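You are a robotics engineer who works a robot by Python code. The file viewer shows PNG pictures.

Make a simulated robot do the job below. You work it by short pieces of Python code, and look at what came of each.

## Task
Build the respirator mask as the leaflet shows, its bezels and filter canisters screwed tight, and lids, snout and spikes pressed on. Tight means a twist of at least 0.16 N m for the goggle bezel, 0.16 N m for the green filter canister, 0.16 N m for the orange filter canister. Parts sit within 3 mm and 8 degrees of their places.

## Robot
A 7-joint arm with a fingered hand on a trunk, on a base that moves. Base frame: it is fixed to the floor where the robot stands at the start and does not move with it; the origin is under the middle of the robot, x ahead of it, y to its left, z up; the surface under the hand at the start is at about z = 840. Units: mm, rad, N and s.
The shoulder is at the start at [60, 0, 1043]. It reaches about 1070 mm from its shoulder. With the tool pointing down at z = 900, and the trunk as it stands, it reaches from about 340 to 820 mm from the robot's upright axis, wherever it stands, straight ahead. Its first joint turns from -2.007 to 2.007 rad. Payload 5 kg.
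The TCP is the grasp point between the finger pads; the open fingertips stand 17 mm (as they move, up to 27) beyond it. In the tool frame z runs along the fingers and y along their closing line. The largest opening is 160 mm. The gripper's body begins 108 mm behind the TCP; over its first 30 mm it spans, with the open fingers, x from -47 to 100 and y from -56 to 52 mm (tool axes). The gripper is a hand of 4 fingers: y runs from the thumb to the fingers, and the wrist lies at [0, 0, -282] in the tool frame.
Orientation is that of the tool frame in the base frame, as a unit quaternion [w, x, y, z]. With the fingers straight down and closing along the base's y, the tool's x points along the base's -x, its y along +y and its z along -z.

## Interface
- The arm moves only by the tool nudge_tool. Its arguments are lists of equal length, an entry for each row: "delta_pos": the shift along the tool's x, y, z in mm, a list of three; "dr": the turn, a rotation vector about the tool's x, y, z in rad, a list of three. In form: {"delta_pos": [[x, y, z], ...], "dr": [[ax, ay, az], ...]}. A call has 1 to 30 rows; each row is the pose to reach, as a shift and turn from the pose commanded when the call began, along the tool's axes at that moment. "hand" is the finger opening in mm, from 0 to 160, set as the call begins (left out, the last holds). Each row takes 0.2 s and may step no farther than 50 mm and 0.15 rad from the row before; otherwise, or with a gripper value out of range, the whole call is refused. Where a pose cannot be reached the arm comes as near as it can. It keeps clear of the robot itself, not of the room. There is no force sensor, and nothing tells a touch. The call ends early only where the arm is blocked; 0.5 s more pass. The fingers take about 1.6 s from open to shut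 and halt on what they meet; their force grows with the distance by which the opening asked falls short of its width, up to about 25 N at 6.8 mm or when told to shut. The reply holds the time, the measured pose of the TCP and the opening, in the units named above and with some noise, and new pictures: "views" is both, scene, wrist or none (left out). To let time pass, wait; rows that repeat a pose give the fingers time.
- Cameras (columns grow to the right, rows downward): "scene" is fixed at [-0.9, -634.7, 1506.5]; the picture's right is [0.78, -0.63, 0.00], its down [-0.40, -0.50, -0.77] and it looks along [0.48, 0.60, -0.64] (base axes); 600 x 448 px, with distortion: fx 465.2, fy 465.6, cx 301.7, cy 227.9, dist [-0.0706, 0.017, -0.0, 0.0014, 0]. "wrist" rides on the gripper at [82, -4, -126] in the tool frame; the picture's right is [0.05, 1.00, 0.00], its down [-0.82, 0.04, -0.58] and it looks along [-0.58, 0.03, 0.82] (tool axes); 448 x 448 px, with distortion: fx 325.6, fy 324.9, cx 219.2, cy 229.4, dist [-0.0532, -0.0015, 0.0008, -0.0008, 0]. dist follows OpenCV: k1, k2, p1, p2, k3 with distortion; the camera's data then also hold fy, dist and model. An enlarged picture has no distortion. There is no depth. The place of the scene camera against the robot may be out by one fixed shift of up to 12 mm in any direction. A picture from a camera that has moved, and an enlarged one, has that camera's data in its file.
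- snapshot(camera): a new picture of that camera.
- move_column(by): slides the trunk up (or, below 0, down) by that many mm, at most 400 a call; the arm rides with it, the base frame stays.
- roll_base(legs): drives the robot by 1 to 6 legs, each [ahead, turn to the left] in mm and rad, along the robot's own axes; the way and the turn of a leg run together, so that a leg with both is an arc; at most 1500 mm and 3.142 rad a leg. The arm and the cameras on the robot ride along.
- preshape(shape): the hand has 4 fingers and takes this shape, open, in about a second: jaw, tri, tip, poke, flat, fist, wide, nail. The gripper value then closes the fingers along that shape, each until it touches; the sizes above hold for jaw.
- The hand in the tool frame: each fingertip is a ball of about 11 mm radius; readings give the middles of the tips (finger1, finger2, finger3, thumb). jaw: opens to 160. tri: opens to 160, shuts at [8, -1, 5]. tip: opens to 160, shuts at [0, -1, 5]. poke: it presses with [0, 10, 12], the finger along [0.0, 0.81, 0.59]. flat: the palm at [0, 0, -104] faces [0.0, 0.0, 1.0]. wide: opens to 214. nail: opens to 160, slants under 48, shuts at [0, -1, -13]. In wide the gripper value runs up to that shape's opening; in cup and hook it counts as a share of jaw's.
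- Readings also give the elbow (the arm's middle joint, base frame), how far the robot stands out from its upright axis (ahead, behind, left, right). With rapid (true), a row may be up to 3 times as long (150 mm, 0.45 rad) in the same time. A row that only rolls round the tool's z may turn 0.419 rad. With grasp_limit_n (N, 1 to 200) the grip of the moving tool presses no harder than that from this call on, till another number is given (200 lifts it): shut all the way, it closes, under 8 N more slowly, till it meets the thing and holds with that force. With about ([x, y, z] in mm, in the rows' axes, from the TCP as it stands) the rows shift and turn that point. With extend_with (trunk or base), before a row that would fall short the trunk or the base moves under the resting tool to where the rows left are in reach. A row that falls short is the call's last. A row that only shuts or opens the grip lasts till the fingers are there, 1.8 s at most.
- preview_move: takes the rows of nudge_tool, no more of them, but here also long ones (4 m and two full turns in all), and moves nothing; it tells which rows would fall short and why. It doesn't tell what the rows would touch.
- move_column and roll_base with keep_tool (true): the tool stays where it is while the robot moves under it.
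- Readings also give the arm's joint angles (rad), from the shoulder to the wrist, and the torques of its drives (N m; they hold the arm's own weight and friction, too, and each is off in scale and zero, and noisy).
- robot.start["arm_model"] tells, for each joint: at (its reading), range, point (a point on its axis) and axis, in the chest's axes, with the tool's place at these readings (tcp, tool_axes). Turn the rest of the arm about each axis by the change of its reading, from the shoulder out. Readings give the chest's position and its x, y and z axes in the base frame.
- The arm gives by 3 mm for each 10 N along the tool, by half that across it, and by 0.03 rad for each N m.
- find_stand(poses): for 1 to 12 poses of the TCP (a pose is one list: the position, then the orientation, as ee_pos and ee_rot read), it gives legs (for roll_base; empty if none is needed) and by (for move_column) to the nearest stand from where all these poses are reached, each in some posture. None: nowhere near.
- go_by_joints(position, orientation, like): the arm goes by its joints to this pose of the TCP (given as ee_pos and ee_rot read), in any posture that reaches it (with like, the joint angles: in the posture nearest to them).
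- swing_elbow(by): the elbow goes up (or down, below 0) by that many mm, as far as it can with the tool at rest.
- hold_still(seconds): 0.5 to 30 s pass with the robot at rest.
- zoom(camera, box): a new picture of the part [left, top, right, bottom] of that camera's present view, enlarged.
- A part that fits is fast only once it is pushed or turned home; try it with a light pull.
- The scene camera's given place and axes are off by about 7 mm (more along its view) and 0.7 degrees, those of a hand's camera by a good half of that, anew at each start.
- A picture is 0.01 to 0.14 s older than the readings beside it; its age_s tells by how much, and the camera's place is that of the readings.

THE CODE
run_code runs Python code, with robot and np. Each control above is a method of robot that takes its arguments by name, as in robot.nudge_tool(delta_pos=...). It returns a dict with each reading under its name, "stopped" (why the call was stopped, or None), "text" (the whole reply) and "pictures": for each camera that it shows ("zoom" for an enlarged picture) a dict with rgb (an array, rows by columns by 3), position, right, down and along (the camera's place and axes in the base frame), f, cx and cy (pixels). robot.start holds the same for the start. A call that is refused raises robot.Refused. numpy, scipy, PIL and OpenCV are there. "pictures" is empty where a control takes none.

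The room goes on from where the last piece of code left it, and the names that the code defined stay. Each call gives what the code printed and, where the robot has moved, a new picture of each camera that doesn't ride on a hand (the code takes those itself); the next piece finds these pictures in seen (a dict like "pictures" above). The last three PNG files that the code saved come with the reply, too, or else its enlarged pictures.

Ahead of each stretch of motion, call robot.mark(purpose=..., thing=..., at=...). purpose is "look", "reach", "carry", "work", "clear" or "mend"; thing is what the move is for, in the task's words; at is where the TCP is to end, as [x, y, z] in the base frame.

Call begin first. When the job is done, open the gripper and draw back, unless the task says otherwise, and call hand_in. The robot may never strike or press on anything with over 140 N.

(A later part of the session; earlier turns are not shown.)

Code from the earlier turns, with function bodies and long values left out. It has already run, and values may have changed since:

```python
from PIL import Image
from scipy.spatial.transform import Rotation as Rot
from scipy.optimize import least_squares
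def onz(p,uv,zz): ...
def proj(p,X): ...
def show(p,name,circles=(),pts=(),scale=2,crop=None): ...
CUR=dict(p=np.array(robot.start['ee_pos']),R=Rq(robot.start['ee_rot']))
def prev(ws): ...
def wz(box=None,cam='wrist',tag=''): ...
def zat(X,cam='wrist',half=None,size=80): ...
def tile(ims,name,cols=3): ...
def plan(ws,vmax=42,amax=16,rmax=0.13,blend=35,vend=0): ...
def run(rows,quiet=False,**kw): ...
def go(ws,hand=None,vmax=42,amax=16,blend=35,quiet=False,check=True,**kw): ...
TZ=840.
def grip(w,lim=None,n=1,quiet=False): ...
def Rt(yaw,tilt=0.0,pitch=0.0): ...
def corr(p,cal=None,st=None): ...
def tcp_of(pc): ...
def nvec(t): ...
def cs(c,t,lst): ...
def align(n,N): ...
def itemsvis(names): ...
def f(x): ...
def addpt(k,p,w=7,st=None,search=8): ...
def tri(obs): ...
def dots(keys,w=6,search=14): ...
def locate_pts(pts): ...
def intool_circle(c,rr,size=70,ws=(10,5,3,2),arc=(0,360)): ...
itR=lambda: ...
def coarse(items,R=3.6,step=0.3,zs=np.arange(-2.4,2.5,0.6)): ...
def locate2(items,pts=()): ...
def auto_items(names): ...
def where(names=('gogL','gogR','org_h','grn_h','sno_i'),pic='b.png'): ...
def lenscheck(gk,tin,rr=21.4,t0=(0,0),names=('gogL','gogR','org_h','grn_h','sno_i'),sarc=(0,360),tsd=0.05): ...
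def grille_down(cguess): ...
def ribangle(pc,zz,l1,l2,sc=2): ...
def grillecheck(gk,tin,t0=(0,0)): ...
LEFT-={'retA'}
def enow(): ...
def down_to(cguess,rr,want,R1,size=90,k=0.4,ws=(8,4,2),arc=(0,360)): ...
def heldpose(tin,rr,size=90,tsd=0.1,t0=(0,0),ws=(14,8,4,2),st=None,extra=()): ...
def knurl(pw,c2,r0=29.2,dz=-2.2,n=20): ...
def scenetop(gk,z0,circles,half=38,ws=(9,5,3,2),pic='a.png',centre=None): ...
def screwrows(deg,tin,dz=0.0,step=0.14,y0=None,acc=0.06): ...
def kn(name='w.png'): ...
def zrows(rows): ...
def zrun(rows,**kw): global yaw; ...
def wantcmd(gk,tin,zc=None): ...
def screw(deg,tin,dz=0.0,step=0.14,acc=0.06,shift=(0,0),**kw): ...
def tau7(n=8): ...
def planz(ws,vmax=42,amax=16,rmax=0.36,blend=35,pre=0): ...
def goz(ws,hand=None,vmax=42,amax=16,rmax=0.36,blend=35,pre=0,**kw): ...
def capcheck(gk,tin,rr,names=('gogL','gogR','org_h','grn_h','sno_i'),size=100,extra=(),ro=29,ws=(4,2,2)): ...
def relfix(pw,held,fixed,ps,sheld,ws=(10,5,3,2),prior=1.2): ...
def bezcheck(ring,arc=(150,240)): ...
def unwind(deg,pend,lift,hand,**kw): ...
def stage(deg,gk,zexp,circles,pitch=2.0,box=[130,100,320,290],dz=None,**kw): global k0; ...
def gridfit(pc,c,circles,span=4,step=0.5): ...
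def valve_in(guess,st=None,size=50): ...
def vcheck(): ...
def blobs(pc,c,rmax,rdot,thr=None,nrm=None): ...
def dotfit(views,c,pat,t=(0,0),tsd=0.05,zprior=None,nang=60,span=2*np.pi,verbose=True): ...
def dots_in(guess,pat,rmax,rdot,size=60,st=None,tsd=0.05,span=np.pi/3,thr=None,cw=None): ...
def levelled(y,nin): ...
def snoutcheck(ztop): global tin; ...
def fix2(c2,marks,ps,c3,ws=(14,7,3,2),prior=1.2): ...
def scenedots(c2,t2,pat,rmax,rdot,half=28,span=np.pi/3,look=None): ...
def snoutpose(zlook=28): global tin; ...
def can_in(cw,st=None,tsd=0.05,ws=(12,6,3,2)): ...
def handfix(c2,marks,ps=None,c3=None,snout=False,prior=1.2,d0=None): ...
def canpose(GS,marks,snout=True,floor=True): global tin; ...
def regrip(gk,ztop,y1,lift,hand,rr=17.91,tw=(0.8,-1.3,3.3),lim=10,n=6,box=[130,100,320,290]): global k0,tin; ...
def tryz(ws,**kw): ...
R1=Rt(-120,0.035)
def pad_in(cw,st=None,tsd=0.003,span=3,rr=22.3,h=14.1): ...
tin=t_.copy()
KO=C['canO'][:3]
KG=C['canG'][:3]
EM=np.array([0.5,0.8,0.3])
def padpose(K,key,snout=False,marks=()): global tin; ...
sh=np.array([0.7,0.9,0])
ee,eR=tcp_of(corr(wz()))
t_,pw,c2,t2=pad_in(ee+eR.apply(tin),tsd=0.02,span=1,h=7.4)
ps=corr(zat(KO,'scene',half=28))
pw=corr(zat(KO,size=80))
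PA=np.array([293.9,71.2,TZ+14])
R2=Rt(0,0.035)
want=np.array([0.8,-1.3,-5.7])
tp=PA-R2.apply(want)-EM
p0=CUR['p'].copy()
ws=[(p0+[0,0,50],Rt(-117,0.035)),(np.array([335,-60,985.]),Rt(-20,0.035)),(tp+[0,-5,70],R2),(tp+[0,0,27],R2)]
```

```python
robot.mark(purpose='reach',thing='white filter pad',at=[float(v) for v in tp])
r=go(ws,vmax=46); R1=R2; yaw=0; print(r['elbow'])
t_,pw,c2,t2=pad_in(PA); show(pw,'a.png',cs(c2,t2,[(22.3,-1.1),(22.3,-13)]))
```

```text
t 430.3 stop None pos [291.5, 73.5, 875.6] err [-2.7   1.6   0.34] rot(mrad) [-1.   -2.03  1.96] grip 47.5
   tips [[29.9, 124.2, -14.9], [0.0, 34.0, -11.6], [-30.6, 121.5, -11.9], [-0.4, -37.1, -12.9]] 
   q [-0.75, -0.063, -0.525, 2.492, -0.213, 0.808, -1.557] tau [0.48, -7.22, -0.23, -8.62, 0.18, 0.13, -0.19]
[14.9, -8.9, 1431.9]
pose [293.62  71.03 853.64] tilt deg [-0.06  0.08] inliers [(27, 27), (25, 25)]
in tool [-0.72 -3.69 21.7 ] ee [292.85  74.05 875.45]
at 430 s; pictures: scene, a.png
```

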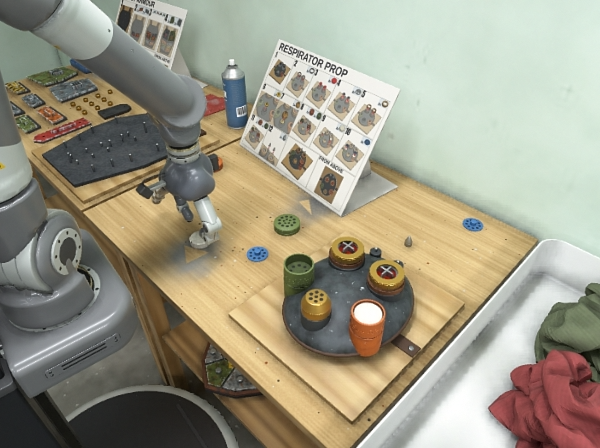

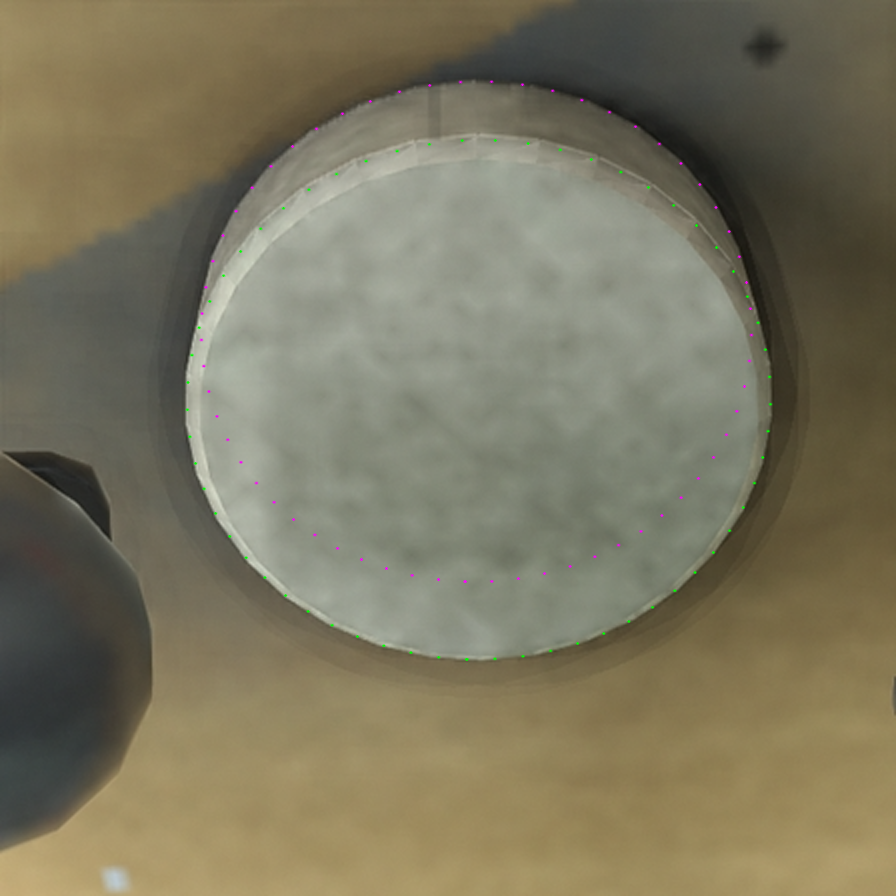

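```python
ee,eR=tcp_of(pw); d=eR.apply(t_-want); d[:2]*=0.75; print(d); p0=CUR['p'].copy()
r=go([(p0+[d[0],d[1],0.45*d[2]],R1),(p0+d,R1)],vmax=9,amax=5,blend=4)
t_,pw,c2,t2=pad_in(PA)
if -7.0<t_[2]<-4.8 and abs(t_[0]-0.8)<1.8 and abs(t_[1]+1.3)<2.5:
    r=grip(0,5,n=6)
    robot.mark(purpose='carry',thing='white filter pad',at=[348,-197,948])
    p0=CUR['p'].copy(); r=run([(p0+[0,0,d],R1) for d in (4,10,18,28)])
    ee,eR=tcp_of(corr(wz())); t_,pw,c2,t2=pad_in(ee+eR.apply(t_),tsd=0.03)
ps=corr(zat(c2,'scene',half=22))
tile([show(pw,None,cs(c2,t2,[(22.3,-1.1),(22.3,-13)])),show(ps,None,cs(c2,t2,[(21.2,0),(22.3,-13)]),crop=(75,0,525,447))],'a.png',2)
```

```text
[  1.18  -1.16 -27.46]
t 431.6 stop None pos [295.2, 71.9, 849.2] err [-0.18  1.16  1.4 ] rot(mrad) [-1.   -4.03  1.93] grip 47.5
   tips [[29.9, 124.2, -14.9], [0.0, 34.0, -11.6], [-30.6, 121.5, -11.9], [-0.4, -37.1, -12.9]] 
   q [-0.738, 0.019, -0.536, 2.512, -0.108, 0.702, -1.613] tau [0.02, -9.43, -0.66, -7.92, 0.19, 0.08, -0.14]
pose [293.83  69.95 852.36] tilt deg [-0.05  0.08] inliers [(27, 27), (25, 25)]
in tool [ 1.49 -0.42 -5.15] ee [295.34  70.55 847.22]
t 433.7 stop None pos [295.1, 71.9, 849.5] err [-0.28  1.16  1.7 ] rot(mrad) [-1.   -4.03  1.93] grip 33.7
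   tips [[30.0, 100.0, 0.5], [0.2, 26.1, -12.2], [-30.8, 101.3, 1.9], [0.2, -31.3, -13.2]] 
   q [-0.738, 0.019, -0.536, 2.512, -0.108, 0.702, -1.613] tau [-0.24, -8.04, -0.9, -7.69, 0.02, 0.16, -0.17]
t 435.1 stop None pos [295.3, 70.6, 875.2] err [-0.08 -0.14 -0.6 ] rot(mrad) [-1.   -4.03  1.93] grip 33.0
   tips [[29.8, 100.4, 2.3], [0.2, 26.1, -12.2], [-29.9, 100.5, 2.0], [0.2, -31.3, -13.2]] 
   q [-0.737, -0.056, -0.524, 2.489, -0.204, 0.805, -1.574] tau [-0.62, -7.36, -0.4, -8.8, 0.24, 0.28, -0.33]
pose [294.86  69.31 879.95] tilt deg [-0.73  1.58] inliers [(27, 27), (25, 25)]
in tool [ 1.66 -1.07 -5.4 ] ee [296.54  70.56 874.59]
at 435 s; pictures: scene, a.png
```

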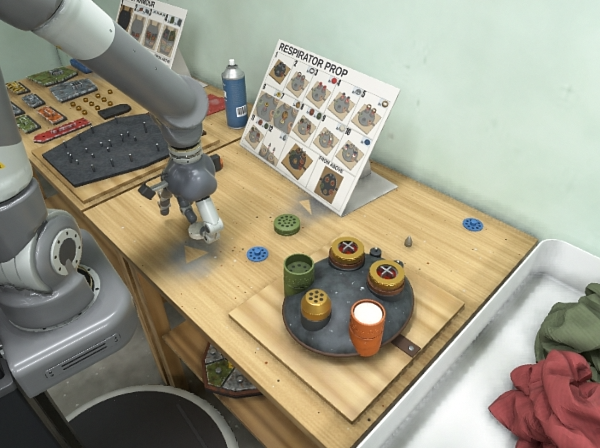

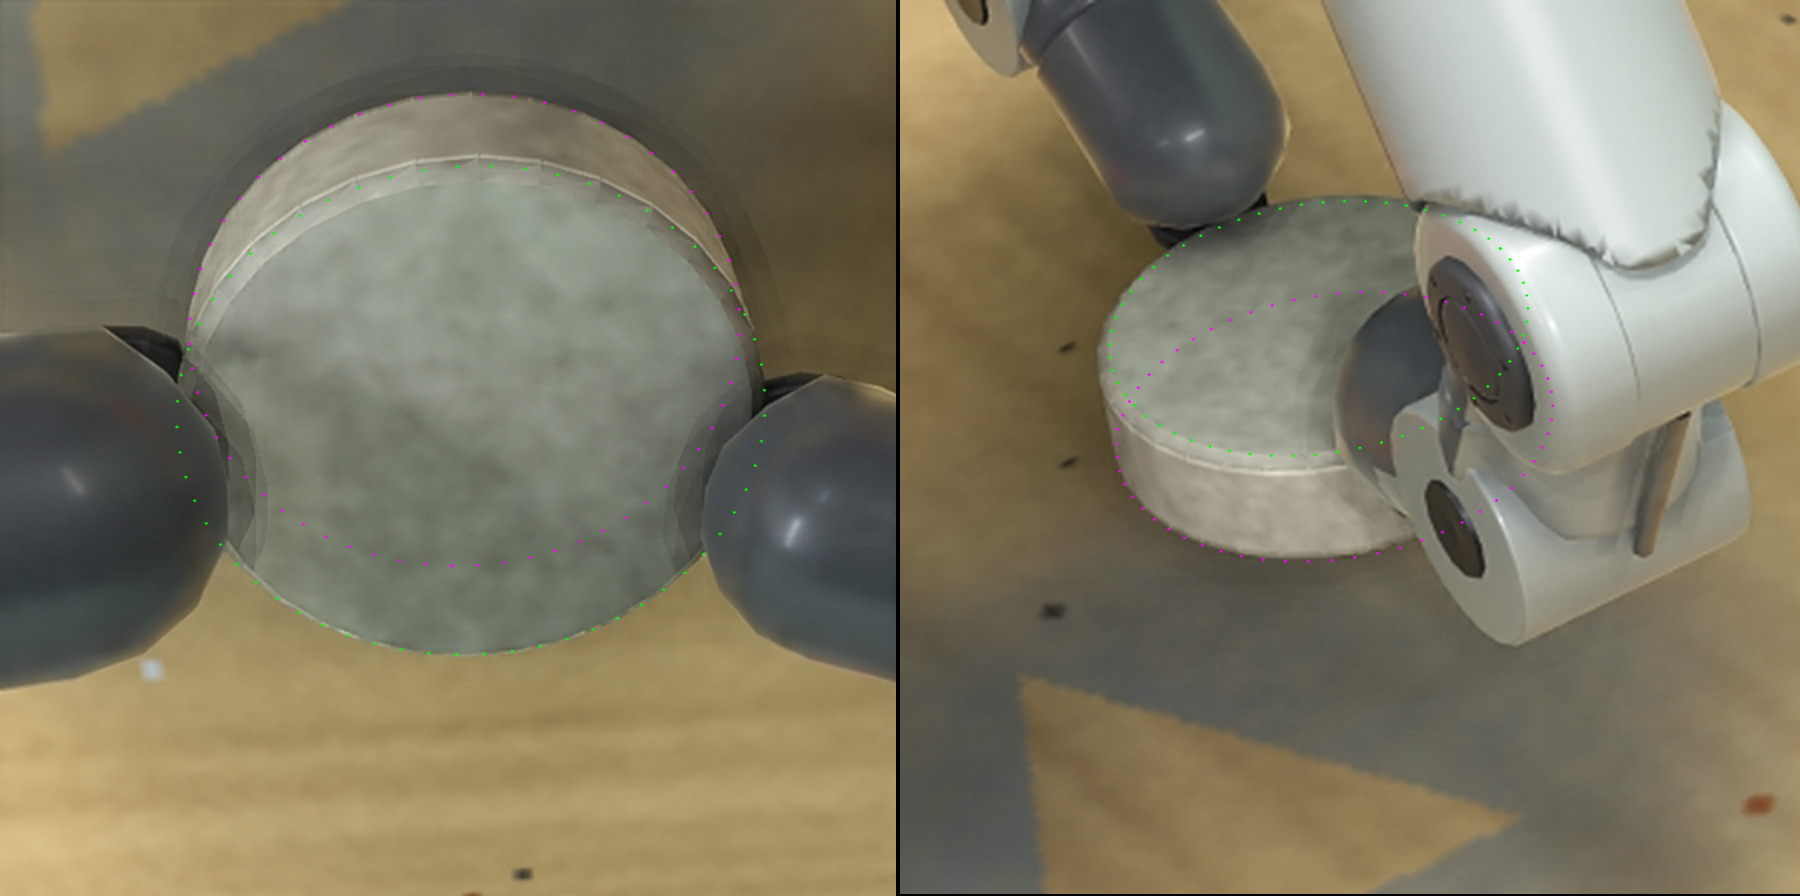

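```python
LEFT.discard('padA'); tin=t_.copy(); EM=np.array([0.3,1.0,0.0])
hov=KG+[0,0,18]-R1.apply(tin)-EM; p0=CUR['p'].copy()
r=go([(p0+[12,-25,75],R1),(hov+[-5,28,26],R1),(hov+[0,0,13],R1),(hov,R1)],vmax=32,amax=8,blend=45)
pw=wz(); Image.fromarray(pw['rgb']).resize((896,896),Image.LANCZOS).save('w.png')
top,t2,ee=padpose(KG,'canG',snout=True,marks=[('bezL',(0,360))])
```

```text
t 438.2 stop None pos [350.8, -197.8, 958.3] err [ 1.13 -0.95 -0.73] rot(mrad) [-1.   -4.03  1.93] grip 33.1
   tips [[29.8, 100.4, 2.3], [0.2, 26.1, -12.2], [-29.9, 100.5, 2.0], [0.2, -31.3, -13.2]] 
   q [-0.44, 0.106, -1.014, 2.108, -0.176, 1.169, -2.545] tau [-0.17, -8.64, -2.77, -10.13, 0.11, 0.25, -0.16]
pose [ 348.5  -198.44  963.25] tilt deg [-0.33  0.6 ] inliers [(27, 27), (25, 25)]
in tool [ 1.63 -1.17 -5.1 ] ee [ 350.15 -197.1   958.19]
snout dots 8 alone [ 1.58  0.41 -1.42]
hand shift [ 1.24  0.99 -0.37] inliers [(27, 27), (88, 90)] scene miss 0.35
top [ 1.44 -0.34 16.49] tcp-cmd [ 1.73  0.74 -1.21]
at 438 s; pictures: scene, w.png, a.png
```

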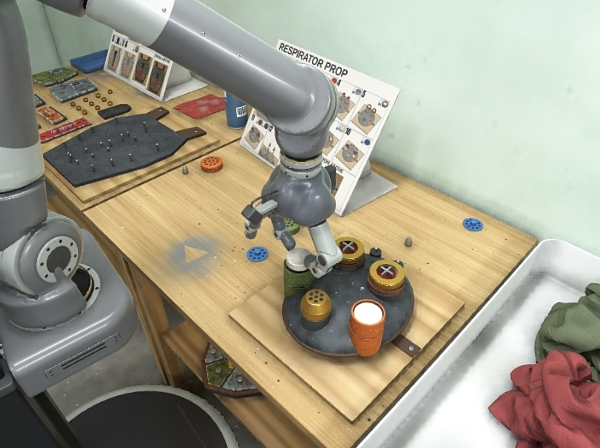

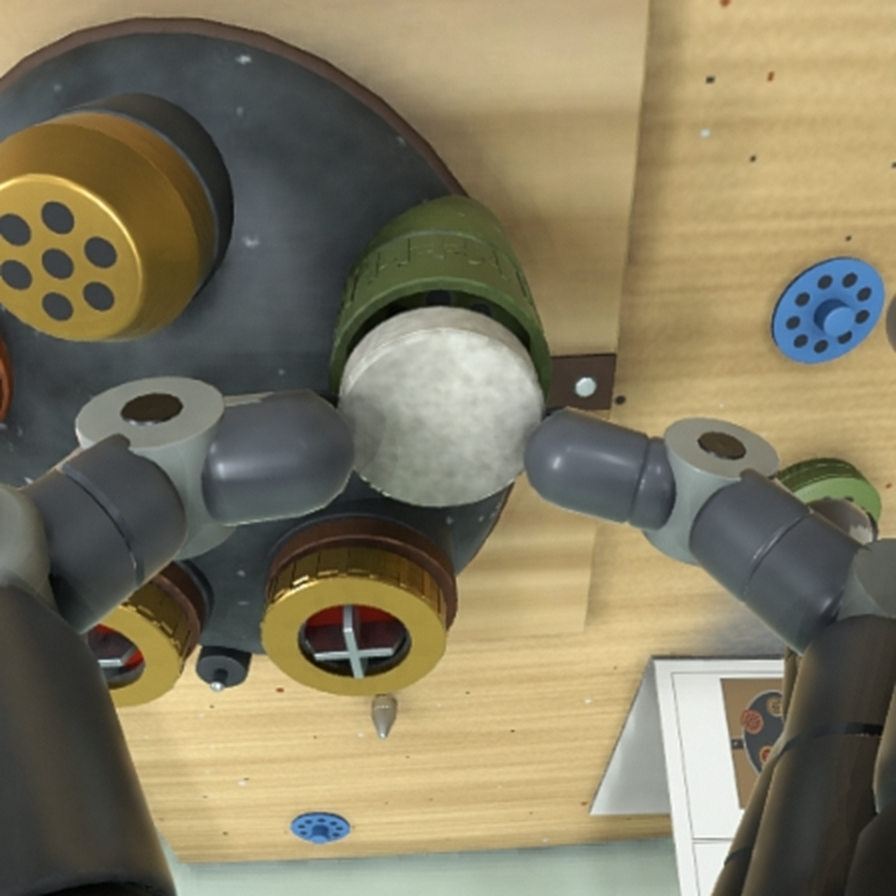

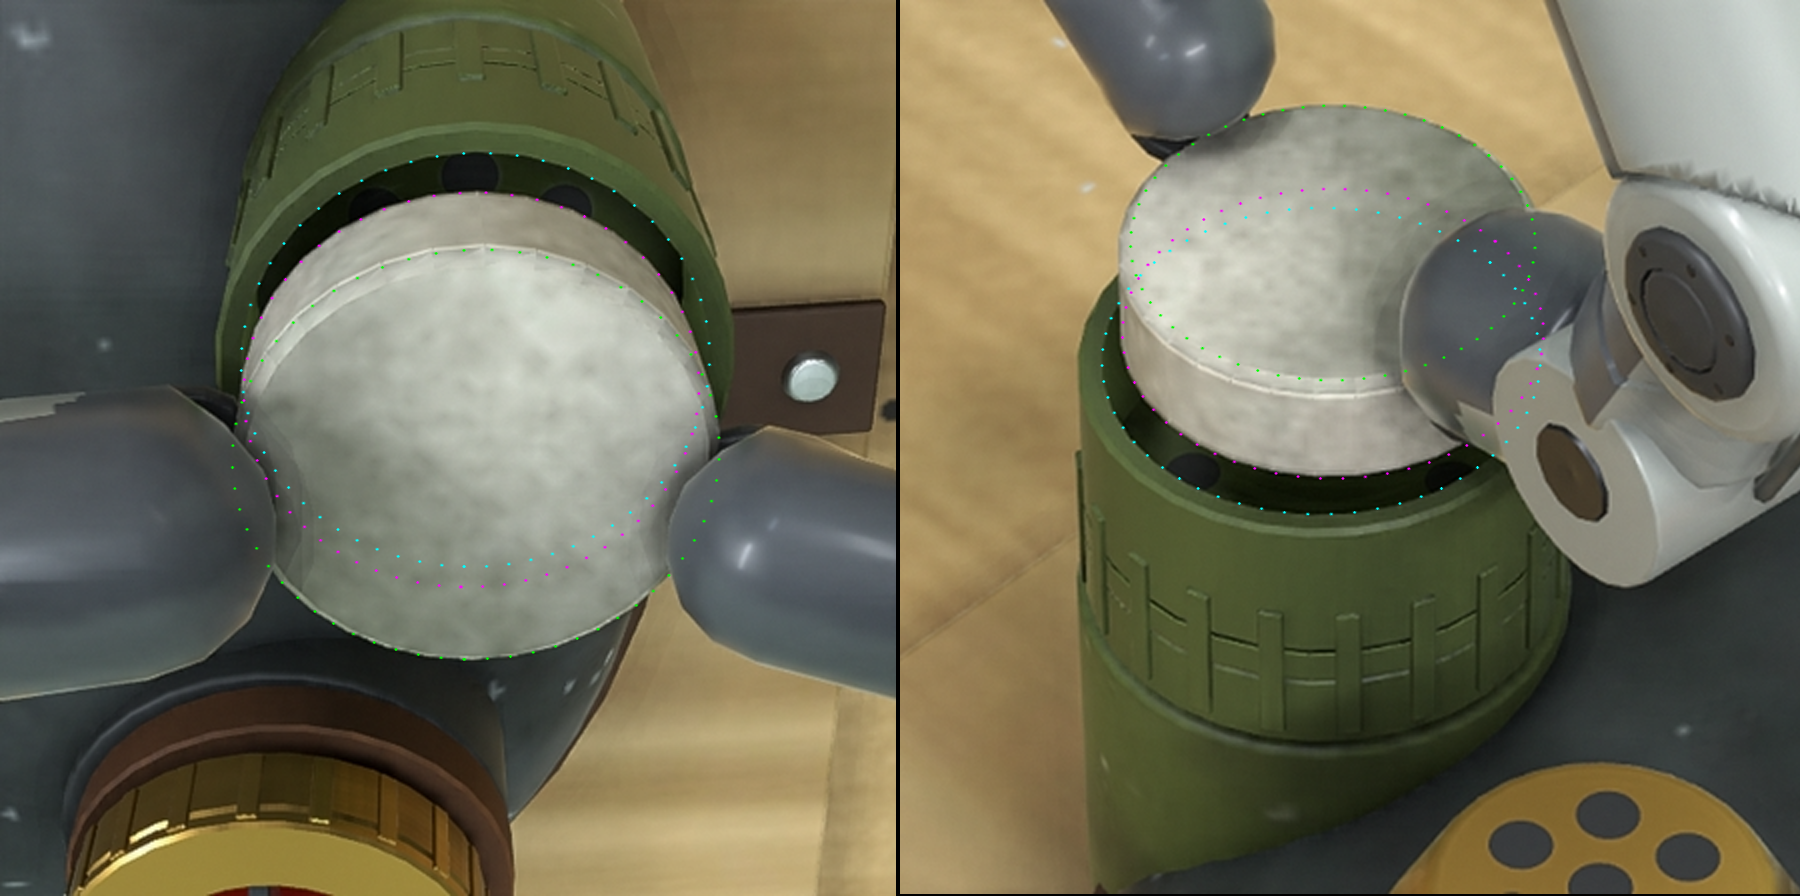

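```python
p0=CUR['p'].copy(); sh=np.array([-1.25,0.3,0])
r=run([(p0+sh+[0,0,-z_],R1) for z_ in (0.6,2.2,4.8,7.6,9.6,10.3)])
ee,eR=tcp_of(corr(wz())); t_,pw,c2,t2=pad_in(ee+eR.apply(tin),tsd=0.02,span=1,h=7.4); print(c2-KG)
if np.abs(np.degrees(t2)).max()<3 and (c2-KG)[2]<8.5:
    robot.mark(purpose='clear',thing='white filter pad',at=[350,-190,985])
    r=grip(46,n=3)
ps=corr(zat(KG,'scene',half=28)); pw=corr(zat(KG,size=80))
tile([show(pw,None,[(KG-[0,0,3.4],21.2)]),show(ps,None,[(KG-[0,0,3.4],21.2)],crop=(75,0,525,447))],'a.png',2)
```

```text
t 439.7 stop None pos [348.9, -196.9, 948.4] err [ 0.48 -0.35 -0.33] rot(mrad) [-1.   -4.03  1.93] grip 32.9
   tips [[29.8, 100.4, 2.3], [0.2, 26.1, -12.2], [-29.9, 100.5, 2.0], [0.4, -30.3, -13.1]] 
   q [-0.492, 0.136, -1.079, 2.126, -0.131, 1.143, -2.571] tau [0.06, -7.94, -3.03, -10.02, 0.27, 0.22, -0.25]
pose [ 348.01 -197.44  953.33] tilt deg [1.52 1.11] inliers [(27, 27), (25, 25)]
in tool [ 2.05 -1.7  -4.79] ee [ 350.07 -195.57  948.61]
[-0.3  -0.33  6.94]
t 441.3 stop None pos [349.0, -196.9, 948.5] err [ 0.58 -0.35 -0.23] rot(mrad) [-1.   -4.03  1.93] grip 47.0
   tips [[30.1, 125.1, -15.0], [0.4, 32.7, -12.2], [-29.6, 124.1, -15.6], [-0.4, -36.0, -14.9]] 
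   q [-0.492, 0.136, -1.079, 2.126, -0.131, 1.141, -2.571] tau [0.07, -8.08, -2.69, -10.32, 0.23, 0.31, -0.3]
at 441 s; pictures: scene, a.png
```

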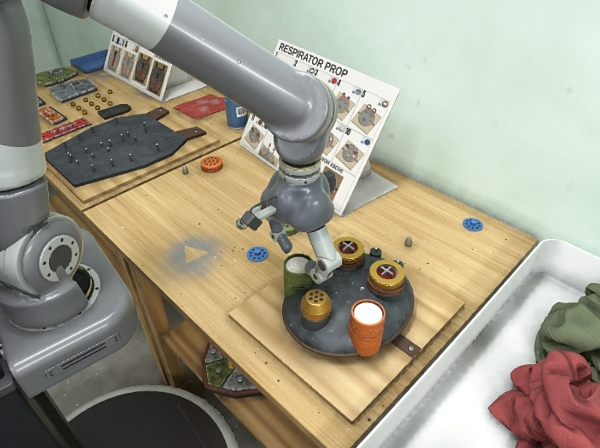

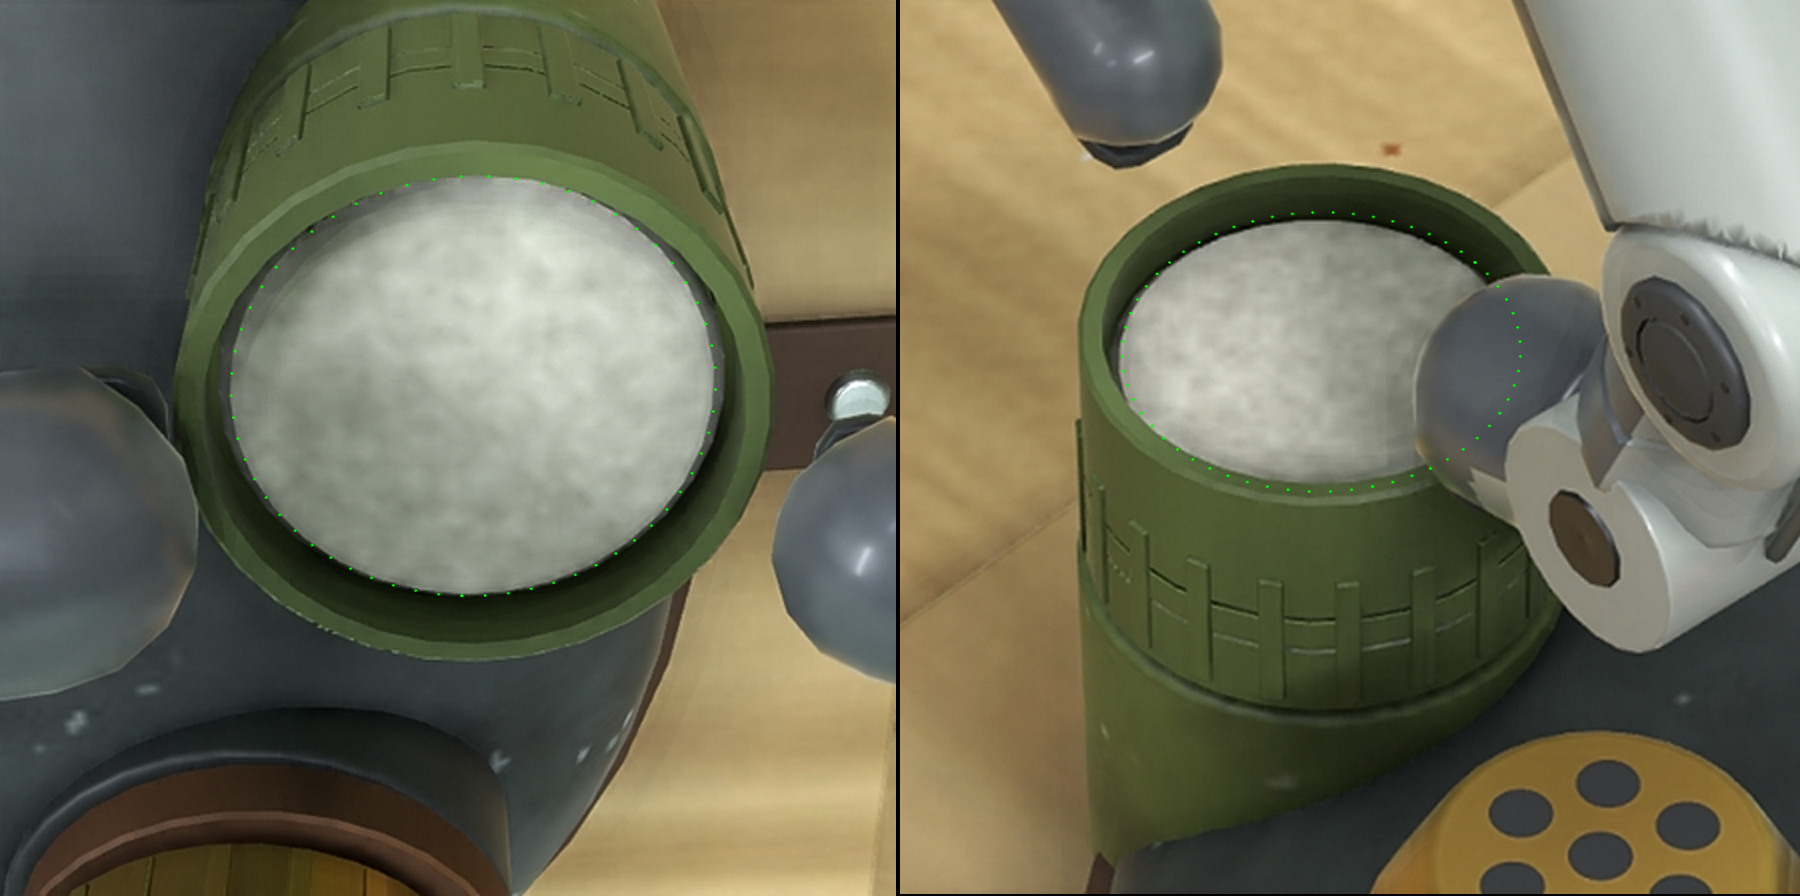

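```python
BA_=np.array([365.9,-37.5,TZ+2.9]); R1=Rt(0,0.04); tp=BA_+[0,0,7.8]-R1.apply([0.8,-1.5,-5.4])-EM
robot.mark(purpose='reach',thing='blue disc',at=[float(v) for v in tp])
p0=CUR['p'].copy()
r=go([(p0+[0,5,36],R1),(tp+[0,-20,115],R1),(tp+[0,0,26],R1)],hand=16,vmax=34,amax=10,blend=30)
pw=corr(zat(BA_,size=62)); ps=corr(zat(BA_,'scene',half=17))
tile([show(pw,None,[(BA_,22.3),(BA_+[0,0,7.8],6.35)]),show(ps,None,[(BA_,22.3),(BA_+[0,0,7.8],6.35)],crop=(75,0,525,447))],'a.png',2)
uv,a=blobs(pw,BA_,20.5,2.7); P=onz(pw,uv,BA_[2]); print(a,P.mean(0),np.linalg.norm(P-P.mean(0),axis=1))
uv,a=blobs(ps,BA_,20.5,2.7); P=onz(ps,uv,BA_[2]); print(a,P.mean(0),np.linalg.norm(P-P.mean(0),axis=1))
```

```text
t 444.0 stop None pos [365.1, -36.4, 870.8] err [-1.3   0.39 -0.77] rot(mrad) [-2.   -0.04  2.  ] grip 15.0
   tips [[30.1, 125.1, -15.0], [0.1, 17.6, -11.6], [-29.6, 124.1, -15.6], [0.1, -21.3, -14.3]] 
   q [-0.644, 0.175, -0.815, 2.309, 0.021, 0.855, -2.147] tau [-0.47, -10.31, -2.41, -7.97, 0.15, 0.14, -0.13]
[1.26 1.06 1.19 1.14 1.13 1.11] [370.9  -37.09 843.11] [18.78  6.35 13.48  9.97 12.02  9.11]
[1.09 1.21 1.28 0.94 1.24 1.21] [360.04 -38.19 843.11] [16.82 12.52  8.86 16.39  8.89 12.62]
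at 444 s; pictures: scene, a.png
```

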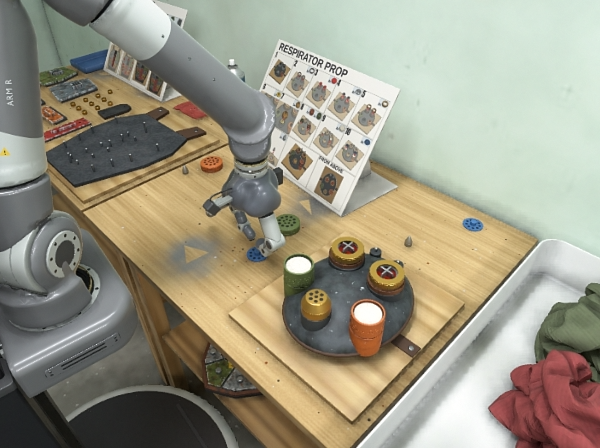

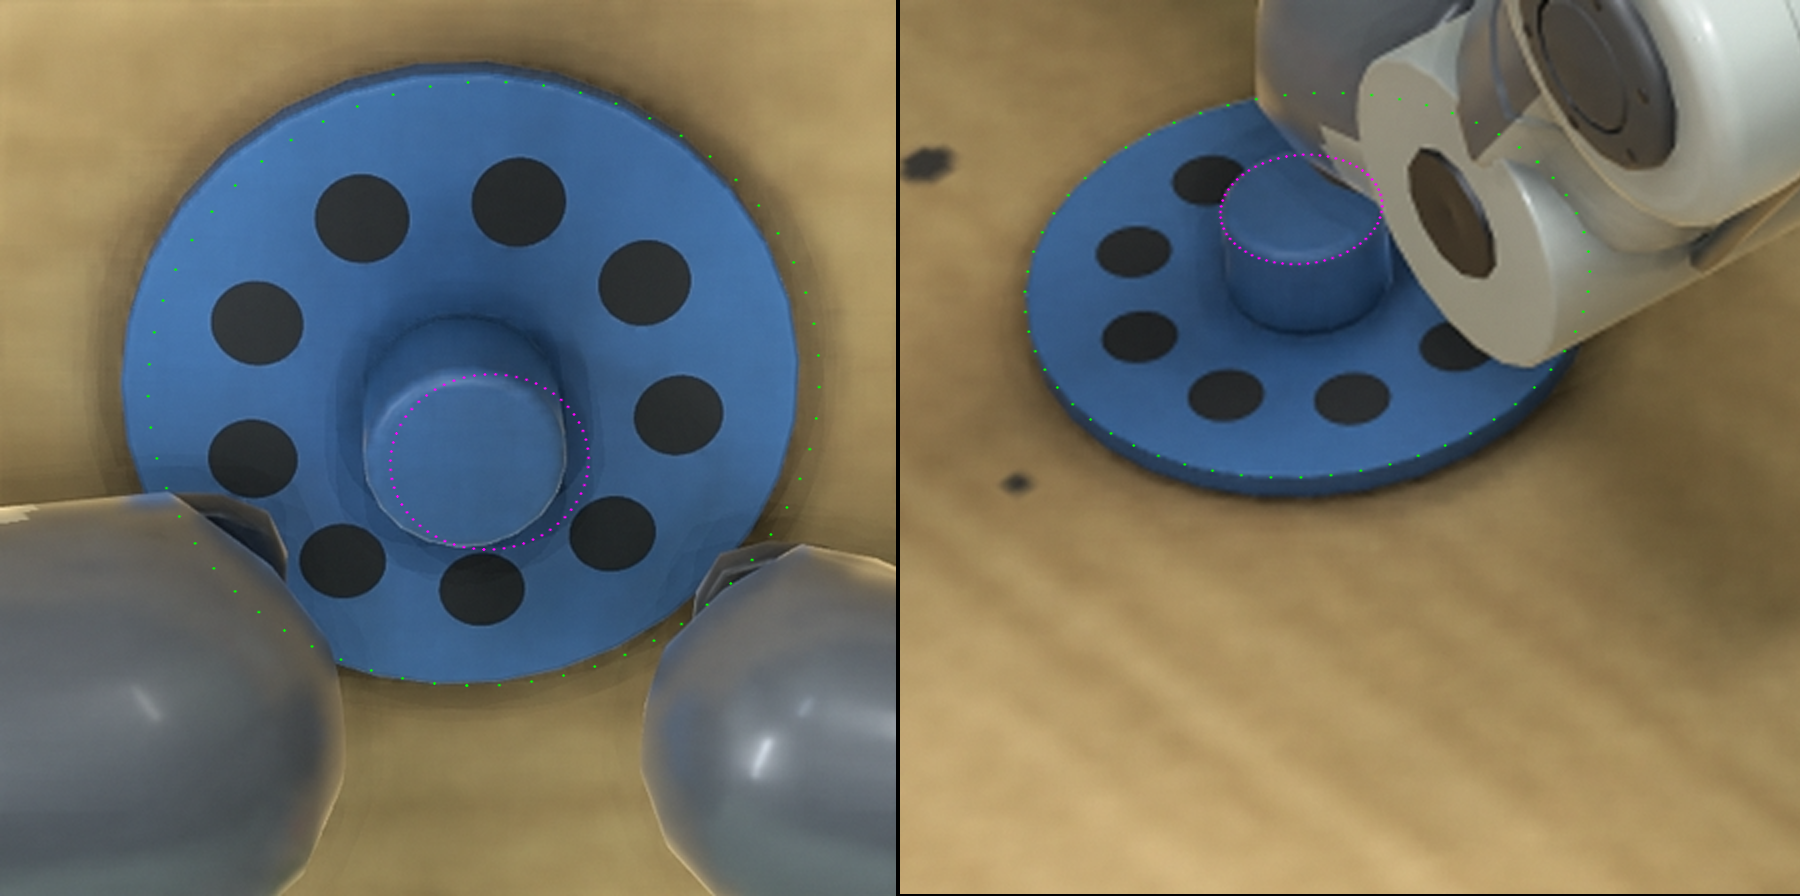

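```python
uv,a=blobs(ps,BA_,20.5,3.0); uv=uv[a>0.9]; P=onz(ps,uv,BA_[2])
s=least_squares(lambda x:np.linalg.norm(P[:,:2]-x[:2],axis=1)-x[2],[366,-37.5,14.3],loss='cauchy',f_scale=0.1); print(a,s.x,s.fun)
uv,a=blobs(pw,BA_+[0,-1.5,0],20.5,3.0); P=onz(pw,uv,BA_[2])
s2=least_squares(lambda x:np.linalg.norm(P[:,:2]-x[:2],axis=1)-x[2],[366,-37.5,14.3],loss='cauchy',f_scale=0.1); print(a,s2.x,s2.fun)
NINE=s.x[2]*np.c_[np.cos(np.arange(9)*2*np.pi/9),np.sin(np.arange(9)*2*np.pi/9)]
t_,pw,c2,t2=dots_in(None,NINE,20.5,3.0,cw=BA_+[0,-1.5,0],size=62,tsd=0.004,span=2*np.pi/9)
```

```text
[0.88 0.98 1.04 0.76 1.01 0.98] [366.2  -37.29  14.47] [-0.    0.01 -0.01  0.  ]
[1.16 1.11 1.06 1.02 0.85 0.97 0.93 0.91 0.9 ] [365.67 -39.08  14.56] [-0.   -0.01  0.01 -0.01 -9.17  0.    0.01  0.04 -0.05]
dots [9] centre [365.2  -39.16 843.98] tilt deg [-0.49 -0.08] rms 2.118
in tool [ 0.34 -2.37 25.8 ]
at 444 s; pictures: 1517_zoom.png
```

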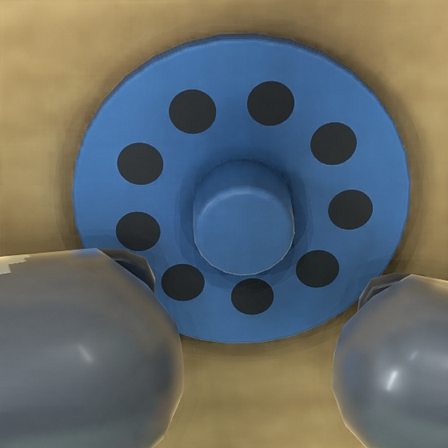

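```python
def patpts(c,t,an,pat): return c+(align(np.array([0,0,1.]),nvec(t))*Rot.from_euler('z',an)).apply(np.c_[pat,np.zeros(len(pat))])
def dotfit2(pc,c,pat,rmax,rdot,tsd,span,t=(0,0),zprior=None,thr=None):
    uv,a=blobs(pc,c,rmax,rdot,thr); c2,t2,an=dotfit([(pc,uv)],c,pat,t=t,tsd=min(tsd,0.01),span=span,zprior=zprior,verbose=False)
    for lim in (5,1.2):
        e=np.sqrt(((uv[:,None]-proj(pc,patpts(c2,t2,an,pat))[None])**2).sum(2)).min(1); ok=e<max(lim,np.sort(e)[min(3,len(e)-1)]+1e-6); uv=uv[ok]
        c2,t2,an=dotfit([(pc,uv)],c2,pat,t=t,tsd=tsd,span=span,zprior=zprior,verbose=lim<2)
    return c2,t2,an
def dots_in(guess,pat,rmax,rdot,size=60,st=None,tsd=0.05,span=np.pi/3,thr=None,cw=None):
    ee,eR=tcp_of(corr(wz())); c=ee+eR.apply(guess) if cw is None else cw
    pw=corr(zat(c,size=size)); ee,eR=tcp_of(pw)
    c2,t2,an=dotfit2(pw,c,pat,rmax,rdot,tsd,span,thr=thr)
    t=eR.inv().apply(c2-ee); print('in tool',t); return t,pw,c2,t2
BL=dict(pat=NINE,rmax=20.5,rdot=3.0,size=62,span=2*np.pi/9)
t_,pw,c2,t2=dots_in(None,cw=BA_+[0,-1.5,0],tsd=0.004,**BL)
want=np.array([0.8,-1.6,2.4]); ee,eR=tcp_of(pw); d=eR.apply(t_-want); d[:2]*=0.75; print(d); p0=CUR['p'].copy()
r=go([(p0+[d[0],d[1],0.45*d[2]],R1),(p0+d,R1)],vmax=9,amax=5,blend=4)
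t_,pw,c2,t2=dots_in(None,cw=c2,tsd=0.004,**BL)
if 1.0<t_[2]<3.3 and abs(t_[0]-0.8)<1.6 and abs(t_[1]+1.6)<2.5:
    r=grip(0,5,n=5)
    robot.mark(purpose='carry',thing='blue disc',at=[348,-197,949])
    p0=CUR['p'].copy(); r=run([(p0+[0,0,d],R1) for d in (4,10,18,28)])
    t_,pw,c2,t2=dots_in(t_,**BL)
ps=corr(zat(c2,'scene',half=22))
tile([show(pw,None,cs(c2,t2,[(22.3,0),(14.47,0)])),show(ps,None,cs(c2,t2,[(22.3,0)]),crop=(75,0,525,447))],'a.png',2)
```

```text
dots [8] centre [365.18 -39.14 844.07] tilt deg [-0.08 -0.03] rms 0.017
in tool [ 0.37 -2.35 25.71]
[  0.31   0.1  -23.32]
t 445.2 stop None pos [366.7, -37.3, 848.0] err [-0.01 -0.61 -0.26] rot(mrad) [-2.   -0.04  2.  ] grip 15.0
   tips [[30.1, 125.1, -15.0], [0.1, 17.6, -11.6], [-29.6, 124.1, -15.6], [0.1, -21.3, -14.3]] 
   q [-0.634, 0.241, -0.817, 2.32, 0.129, 0.803, -2.217] tau [0.29, -11.76, -2.85, -8.17, 0.27, 0.16, -0.27]
dots [4] centre [365.12 -38.52 842.13] tilt deg [0.25 0.15] rms 0.019
in tool [ 1.99 -1.14  4.78]
at 445 s; pictures: scene, a.png
```

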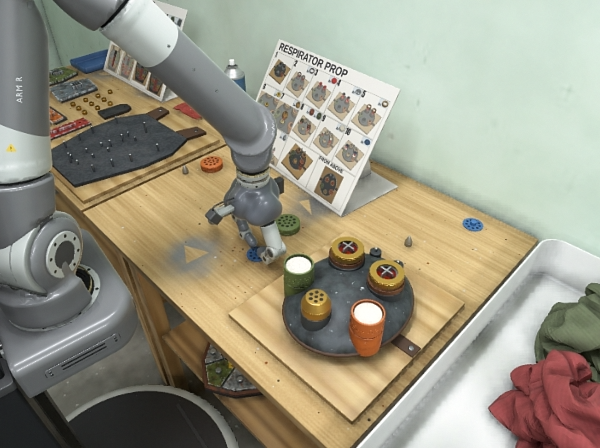

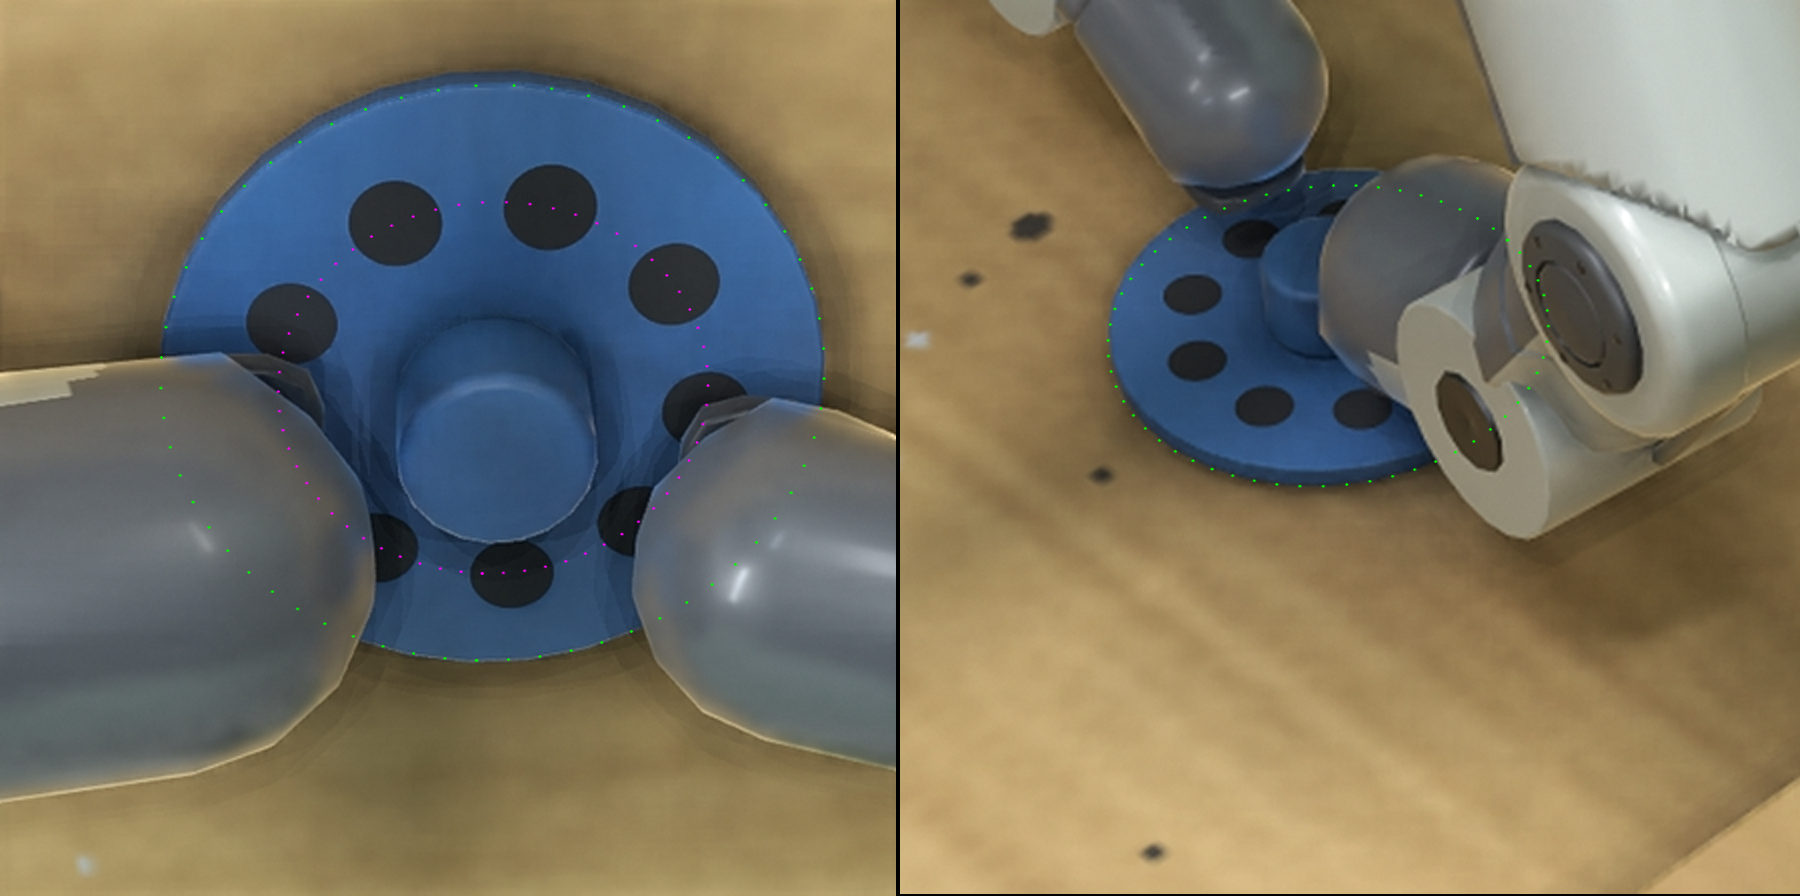

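```python
r=run([(CUR['p']+[-1.0,0.2,-2.4],R1)])
t_,pw,c2,t2=dots_in(None,cw=c2,tsd=0.004,**BL)
if 1.0<t_[2]<3.4 and abs(t_[0]-0.8)<1.6 and abs(t_[1]+1.6)<2.5:
    r=grip(0,5,n=5)
    robot.mark(purpose='carry',thing='blue disc',at=[348,-197,949])
    p0=CUR['p'].copy(); r=run([(p0+[0,0,d],R1) for d in (4,10,18,28)])
    t_,pw,c2,t2=dots_in(t_,**BL)
ps=corr(zat(c2,'scene',half=22))
tile([show(pw,None,cs(c2,t2,[(22.3,0),(14.47,0)])),show(ps,None,cs(c2,t2,[(22.3,0)]),crop=(75,0,525,447))],'a.png',2)
```

```text
t 445.7 stop None pos [366.8, -35.8, 846.3] err [1.09 0.69 0.44] rot(mrad) [-2.   -0.04  2.  ] grip 15.0
   tips [[30.1, 125.1, -15.0], [0.1, 17.6, -11.6], [-29.6, 124.1, -15.6], [0.1, -21.3, -14.3]] 
   q [-0.632, 0.244, -0.812, 2.323, 0.138, 0.796, -2.217] tau [-0.53, -11.8, -3.67, -7.87, 0.23, 0.12, -0.14]
dots [4] centre [366.24 -37.12 841.45] tilt deg [0.54 0.97] rms 0.055
in tool [ 1.22 -1.91  3.39]
t 447.5 stop None pos [366.7, -35.9, 846.7] err [0.99 0.59 0.84] rot(mrad) [-2.   -0.04  2.  ] grip 4.2
   tips [[29.9, 102.5, 1.3], [0.3, 11.6, -12.0], [-30.1, 105.0, -0.2], [0.7, -16.6, -13.5]] 
   q [-0.632, 0.244, -0.813, 2.323, 0.136, 0.796, -2.217] tau [-0.4, -11.52, -2.89, -8.34, 0.21, 0.35, -0.18]
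t 448.7 stop None pos [365.7, -35.7, 874.7] err [-0.01  0.79  0.84] rot(mrad) [-2.   -2.04  1.96] grip 3.9
   tips [[29.4, 100.1, 2.1], [-0.6, 12.2, -11.3], [-29.1, 103.6, 0.8], [0.7, -16.6, -13.5]] 
   q [-0.674, 0.164, -0.846, 2.306, 0.012, 0.867, -2.145] tau [-0.73, -9.9, -2.15, -9.27, 0.15, 0.38, -0.13]
dots [4] centre [362.63 -38.18 872.26] tilt deg [-3.7 -0.4] rms 0.039
in tool [ 2.53 -1.99  0.91]
at 449 s; pictures: scene, a.png
```

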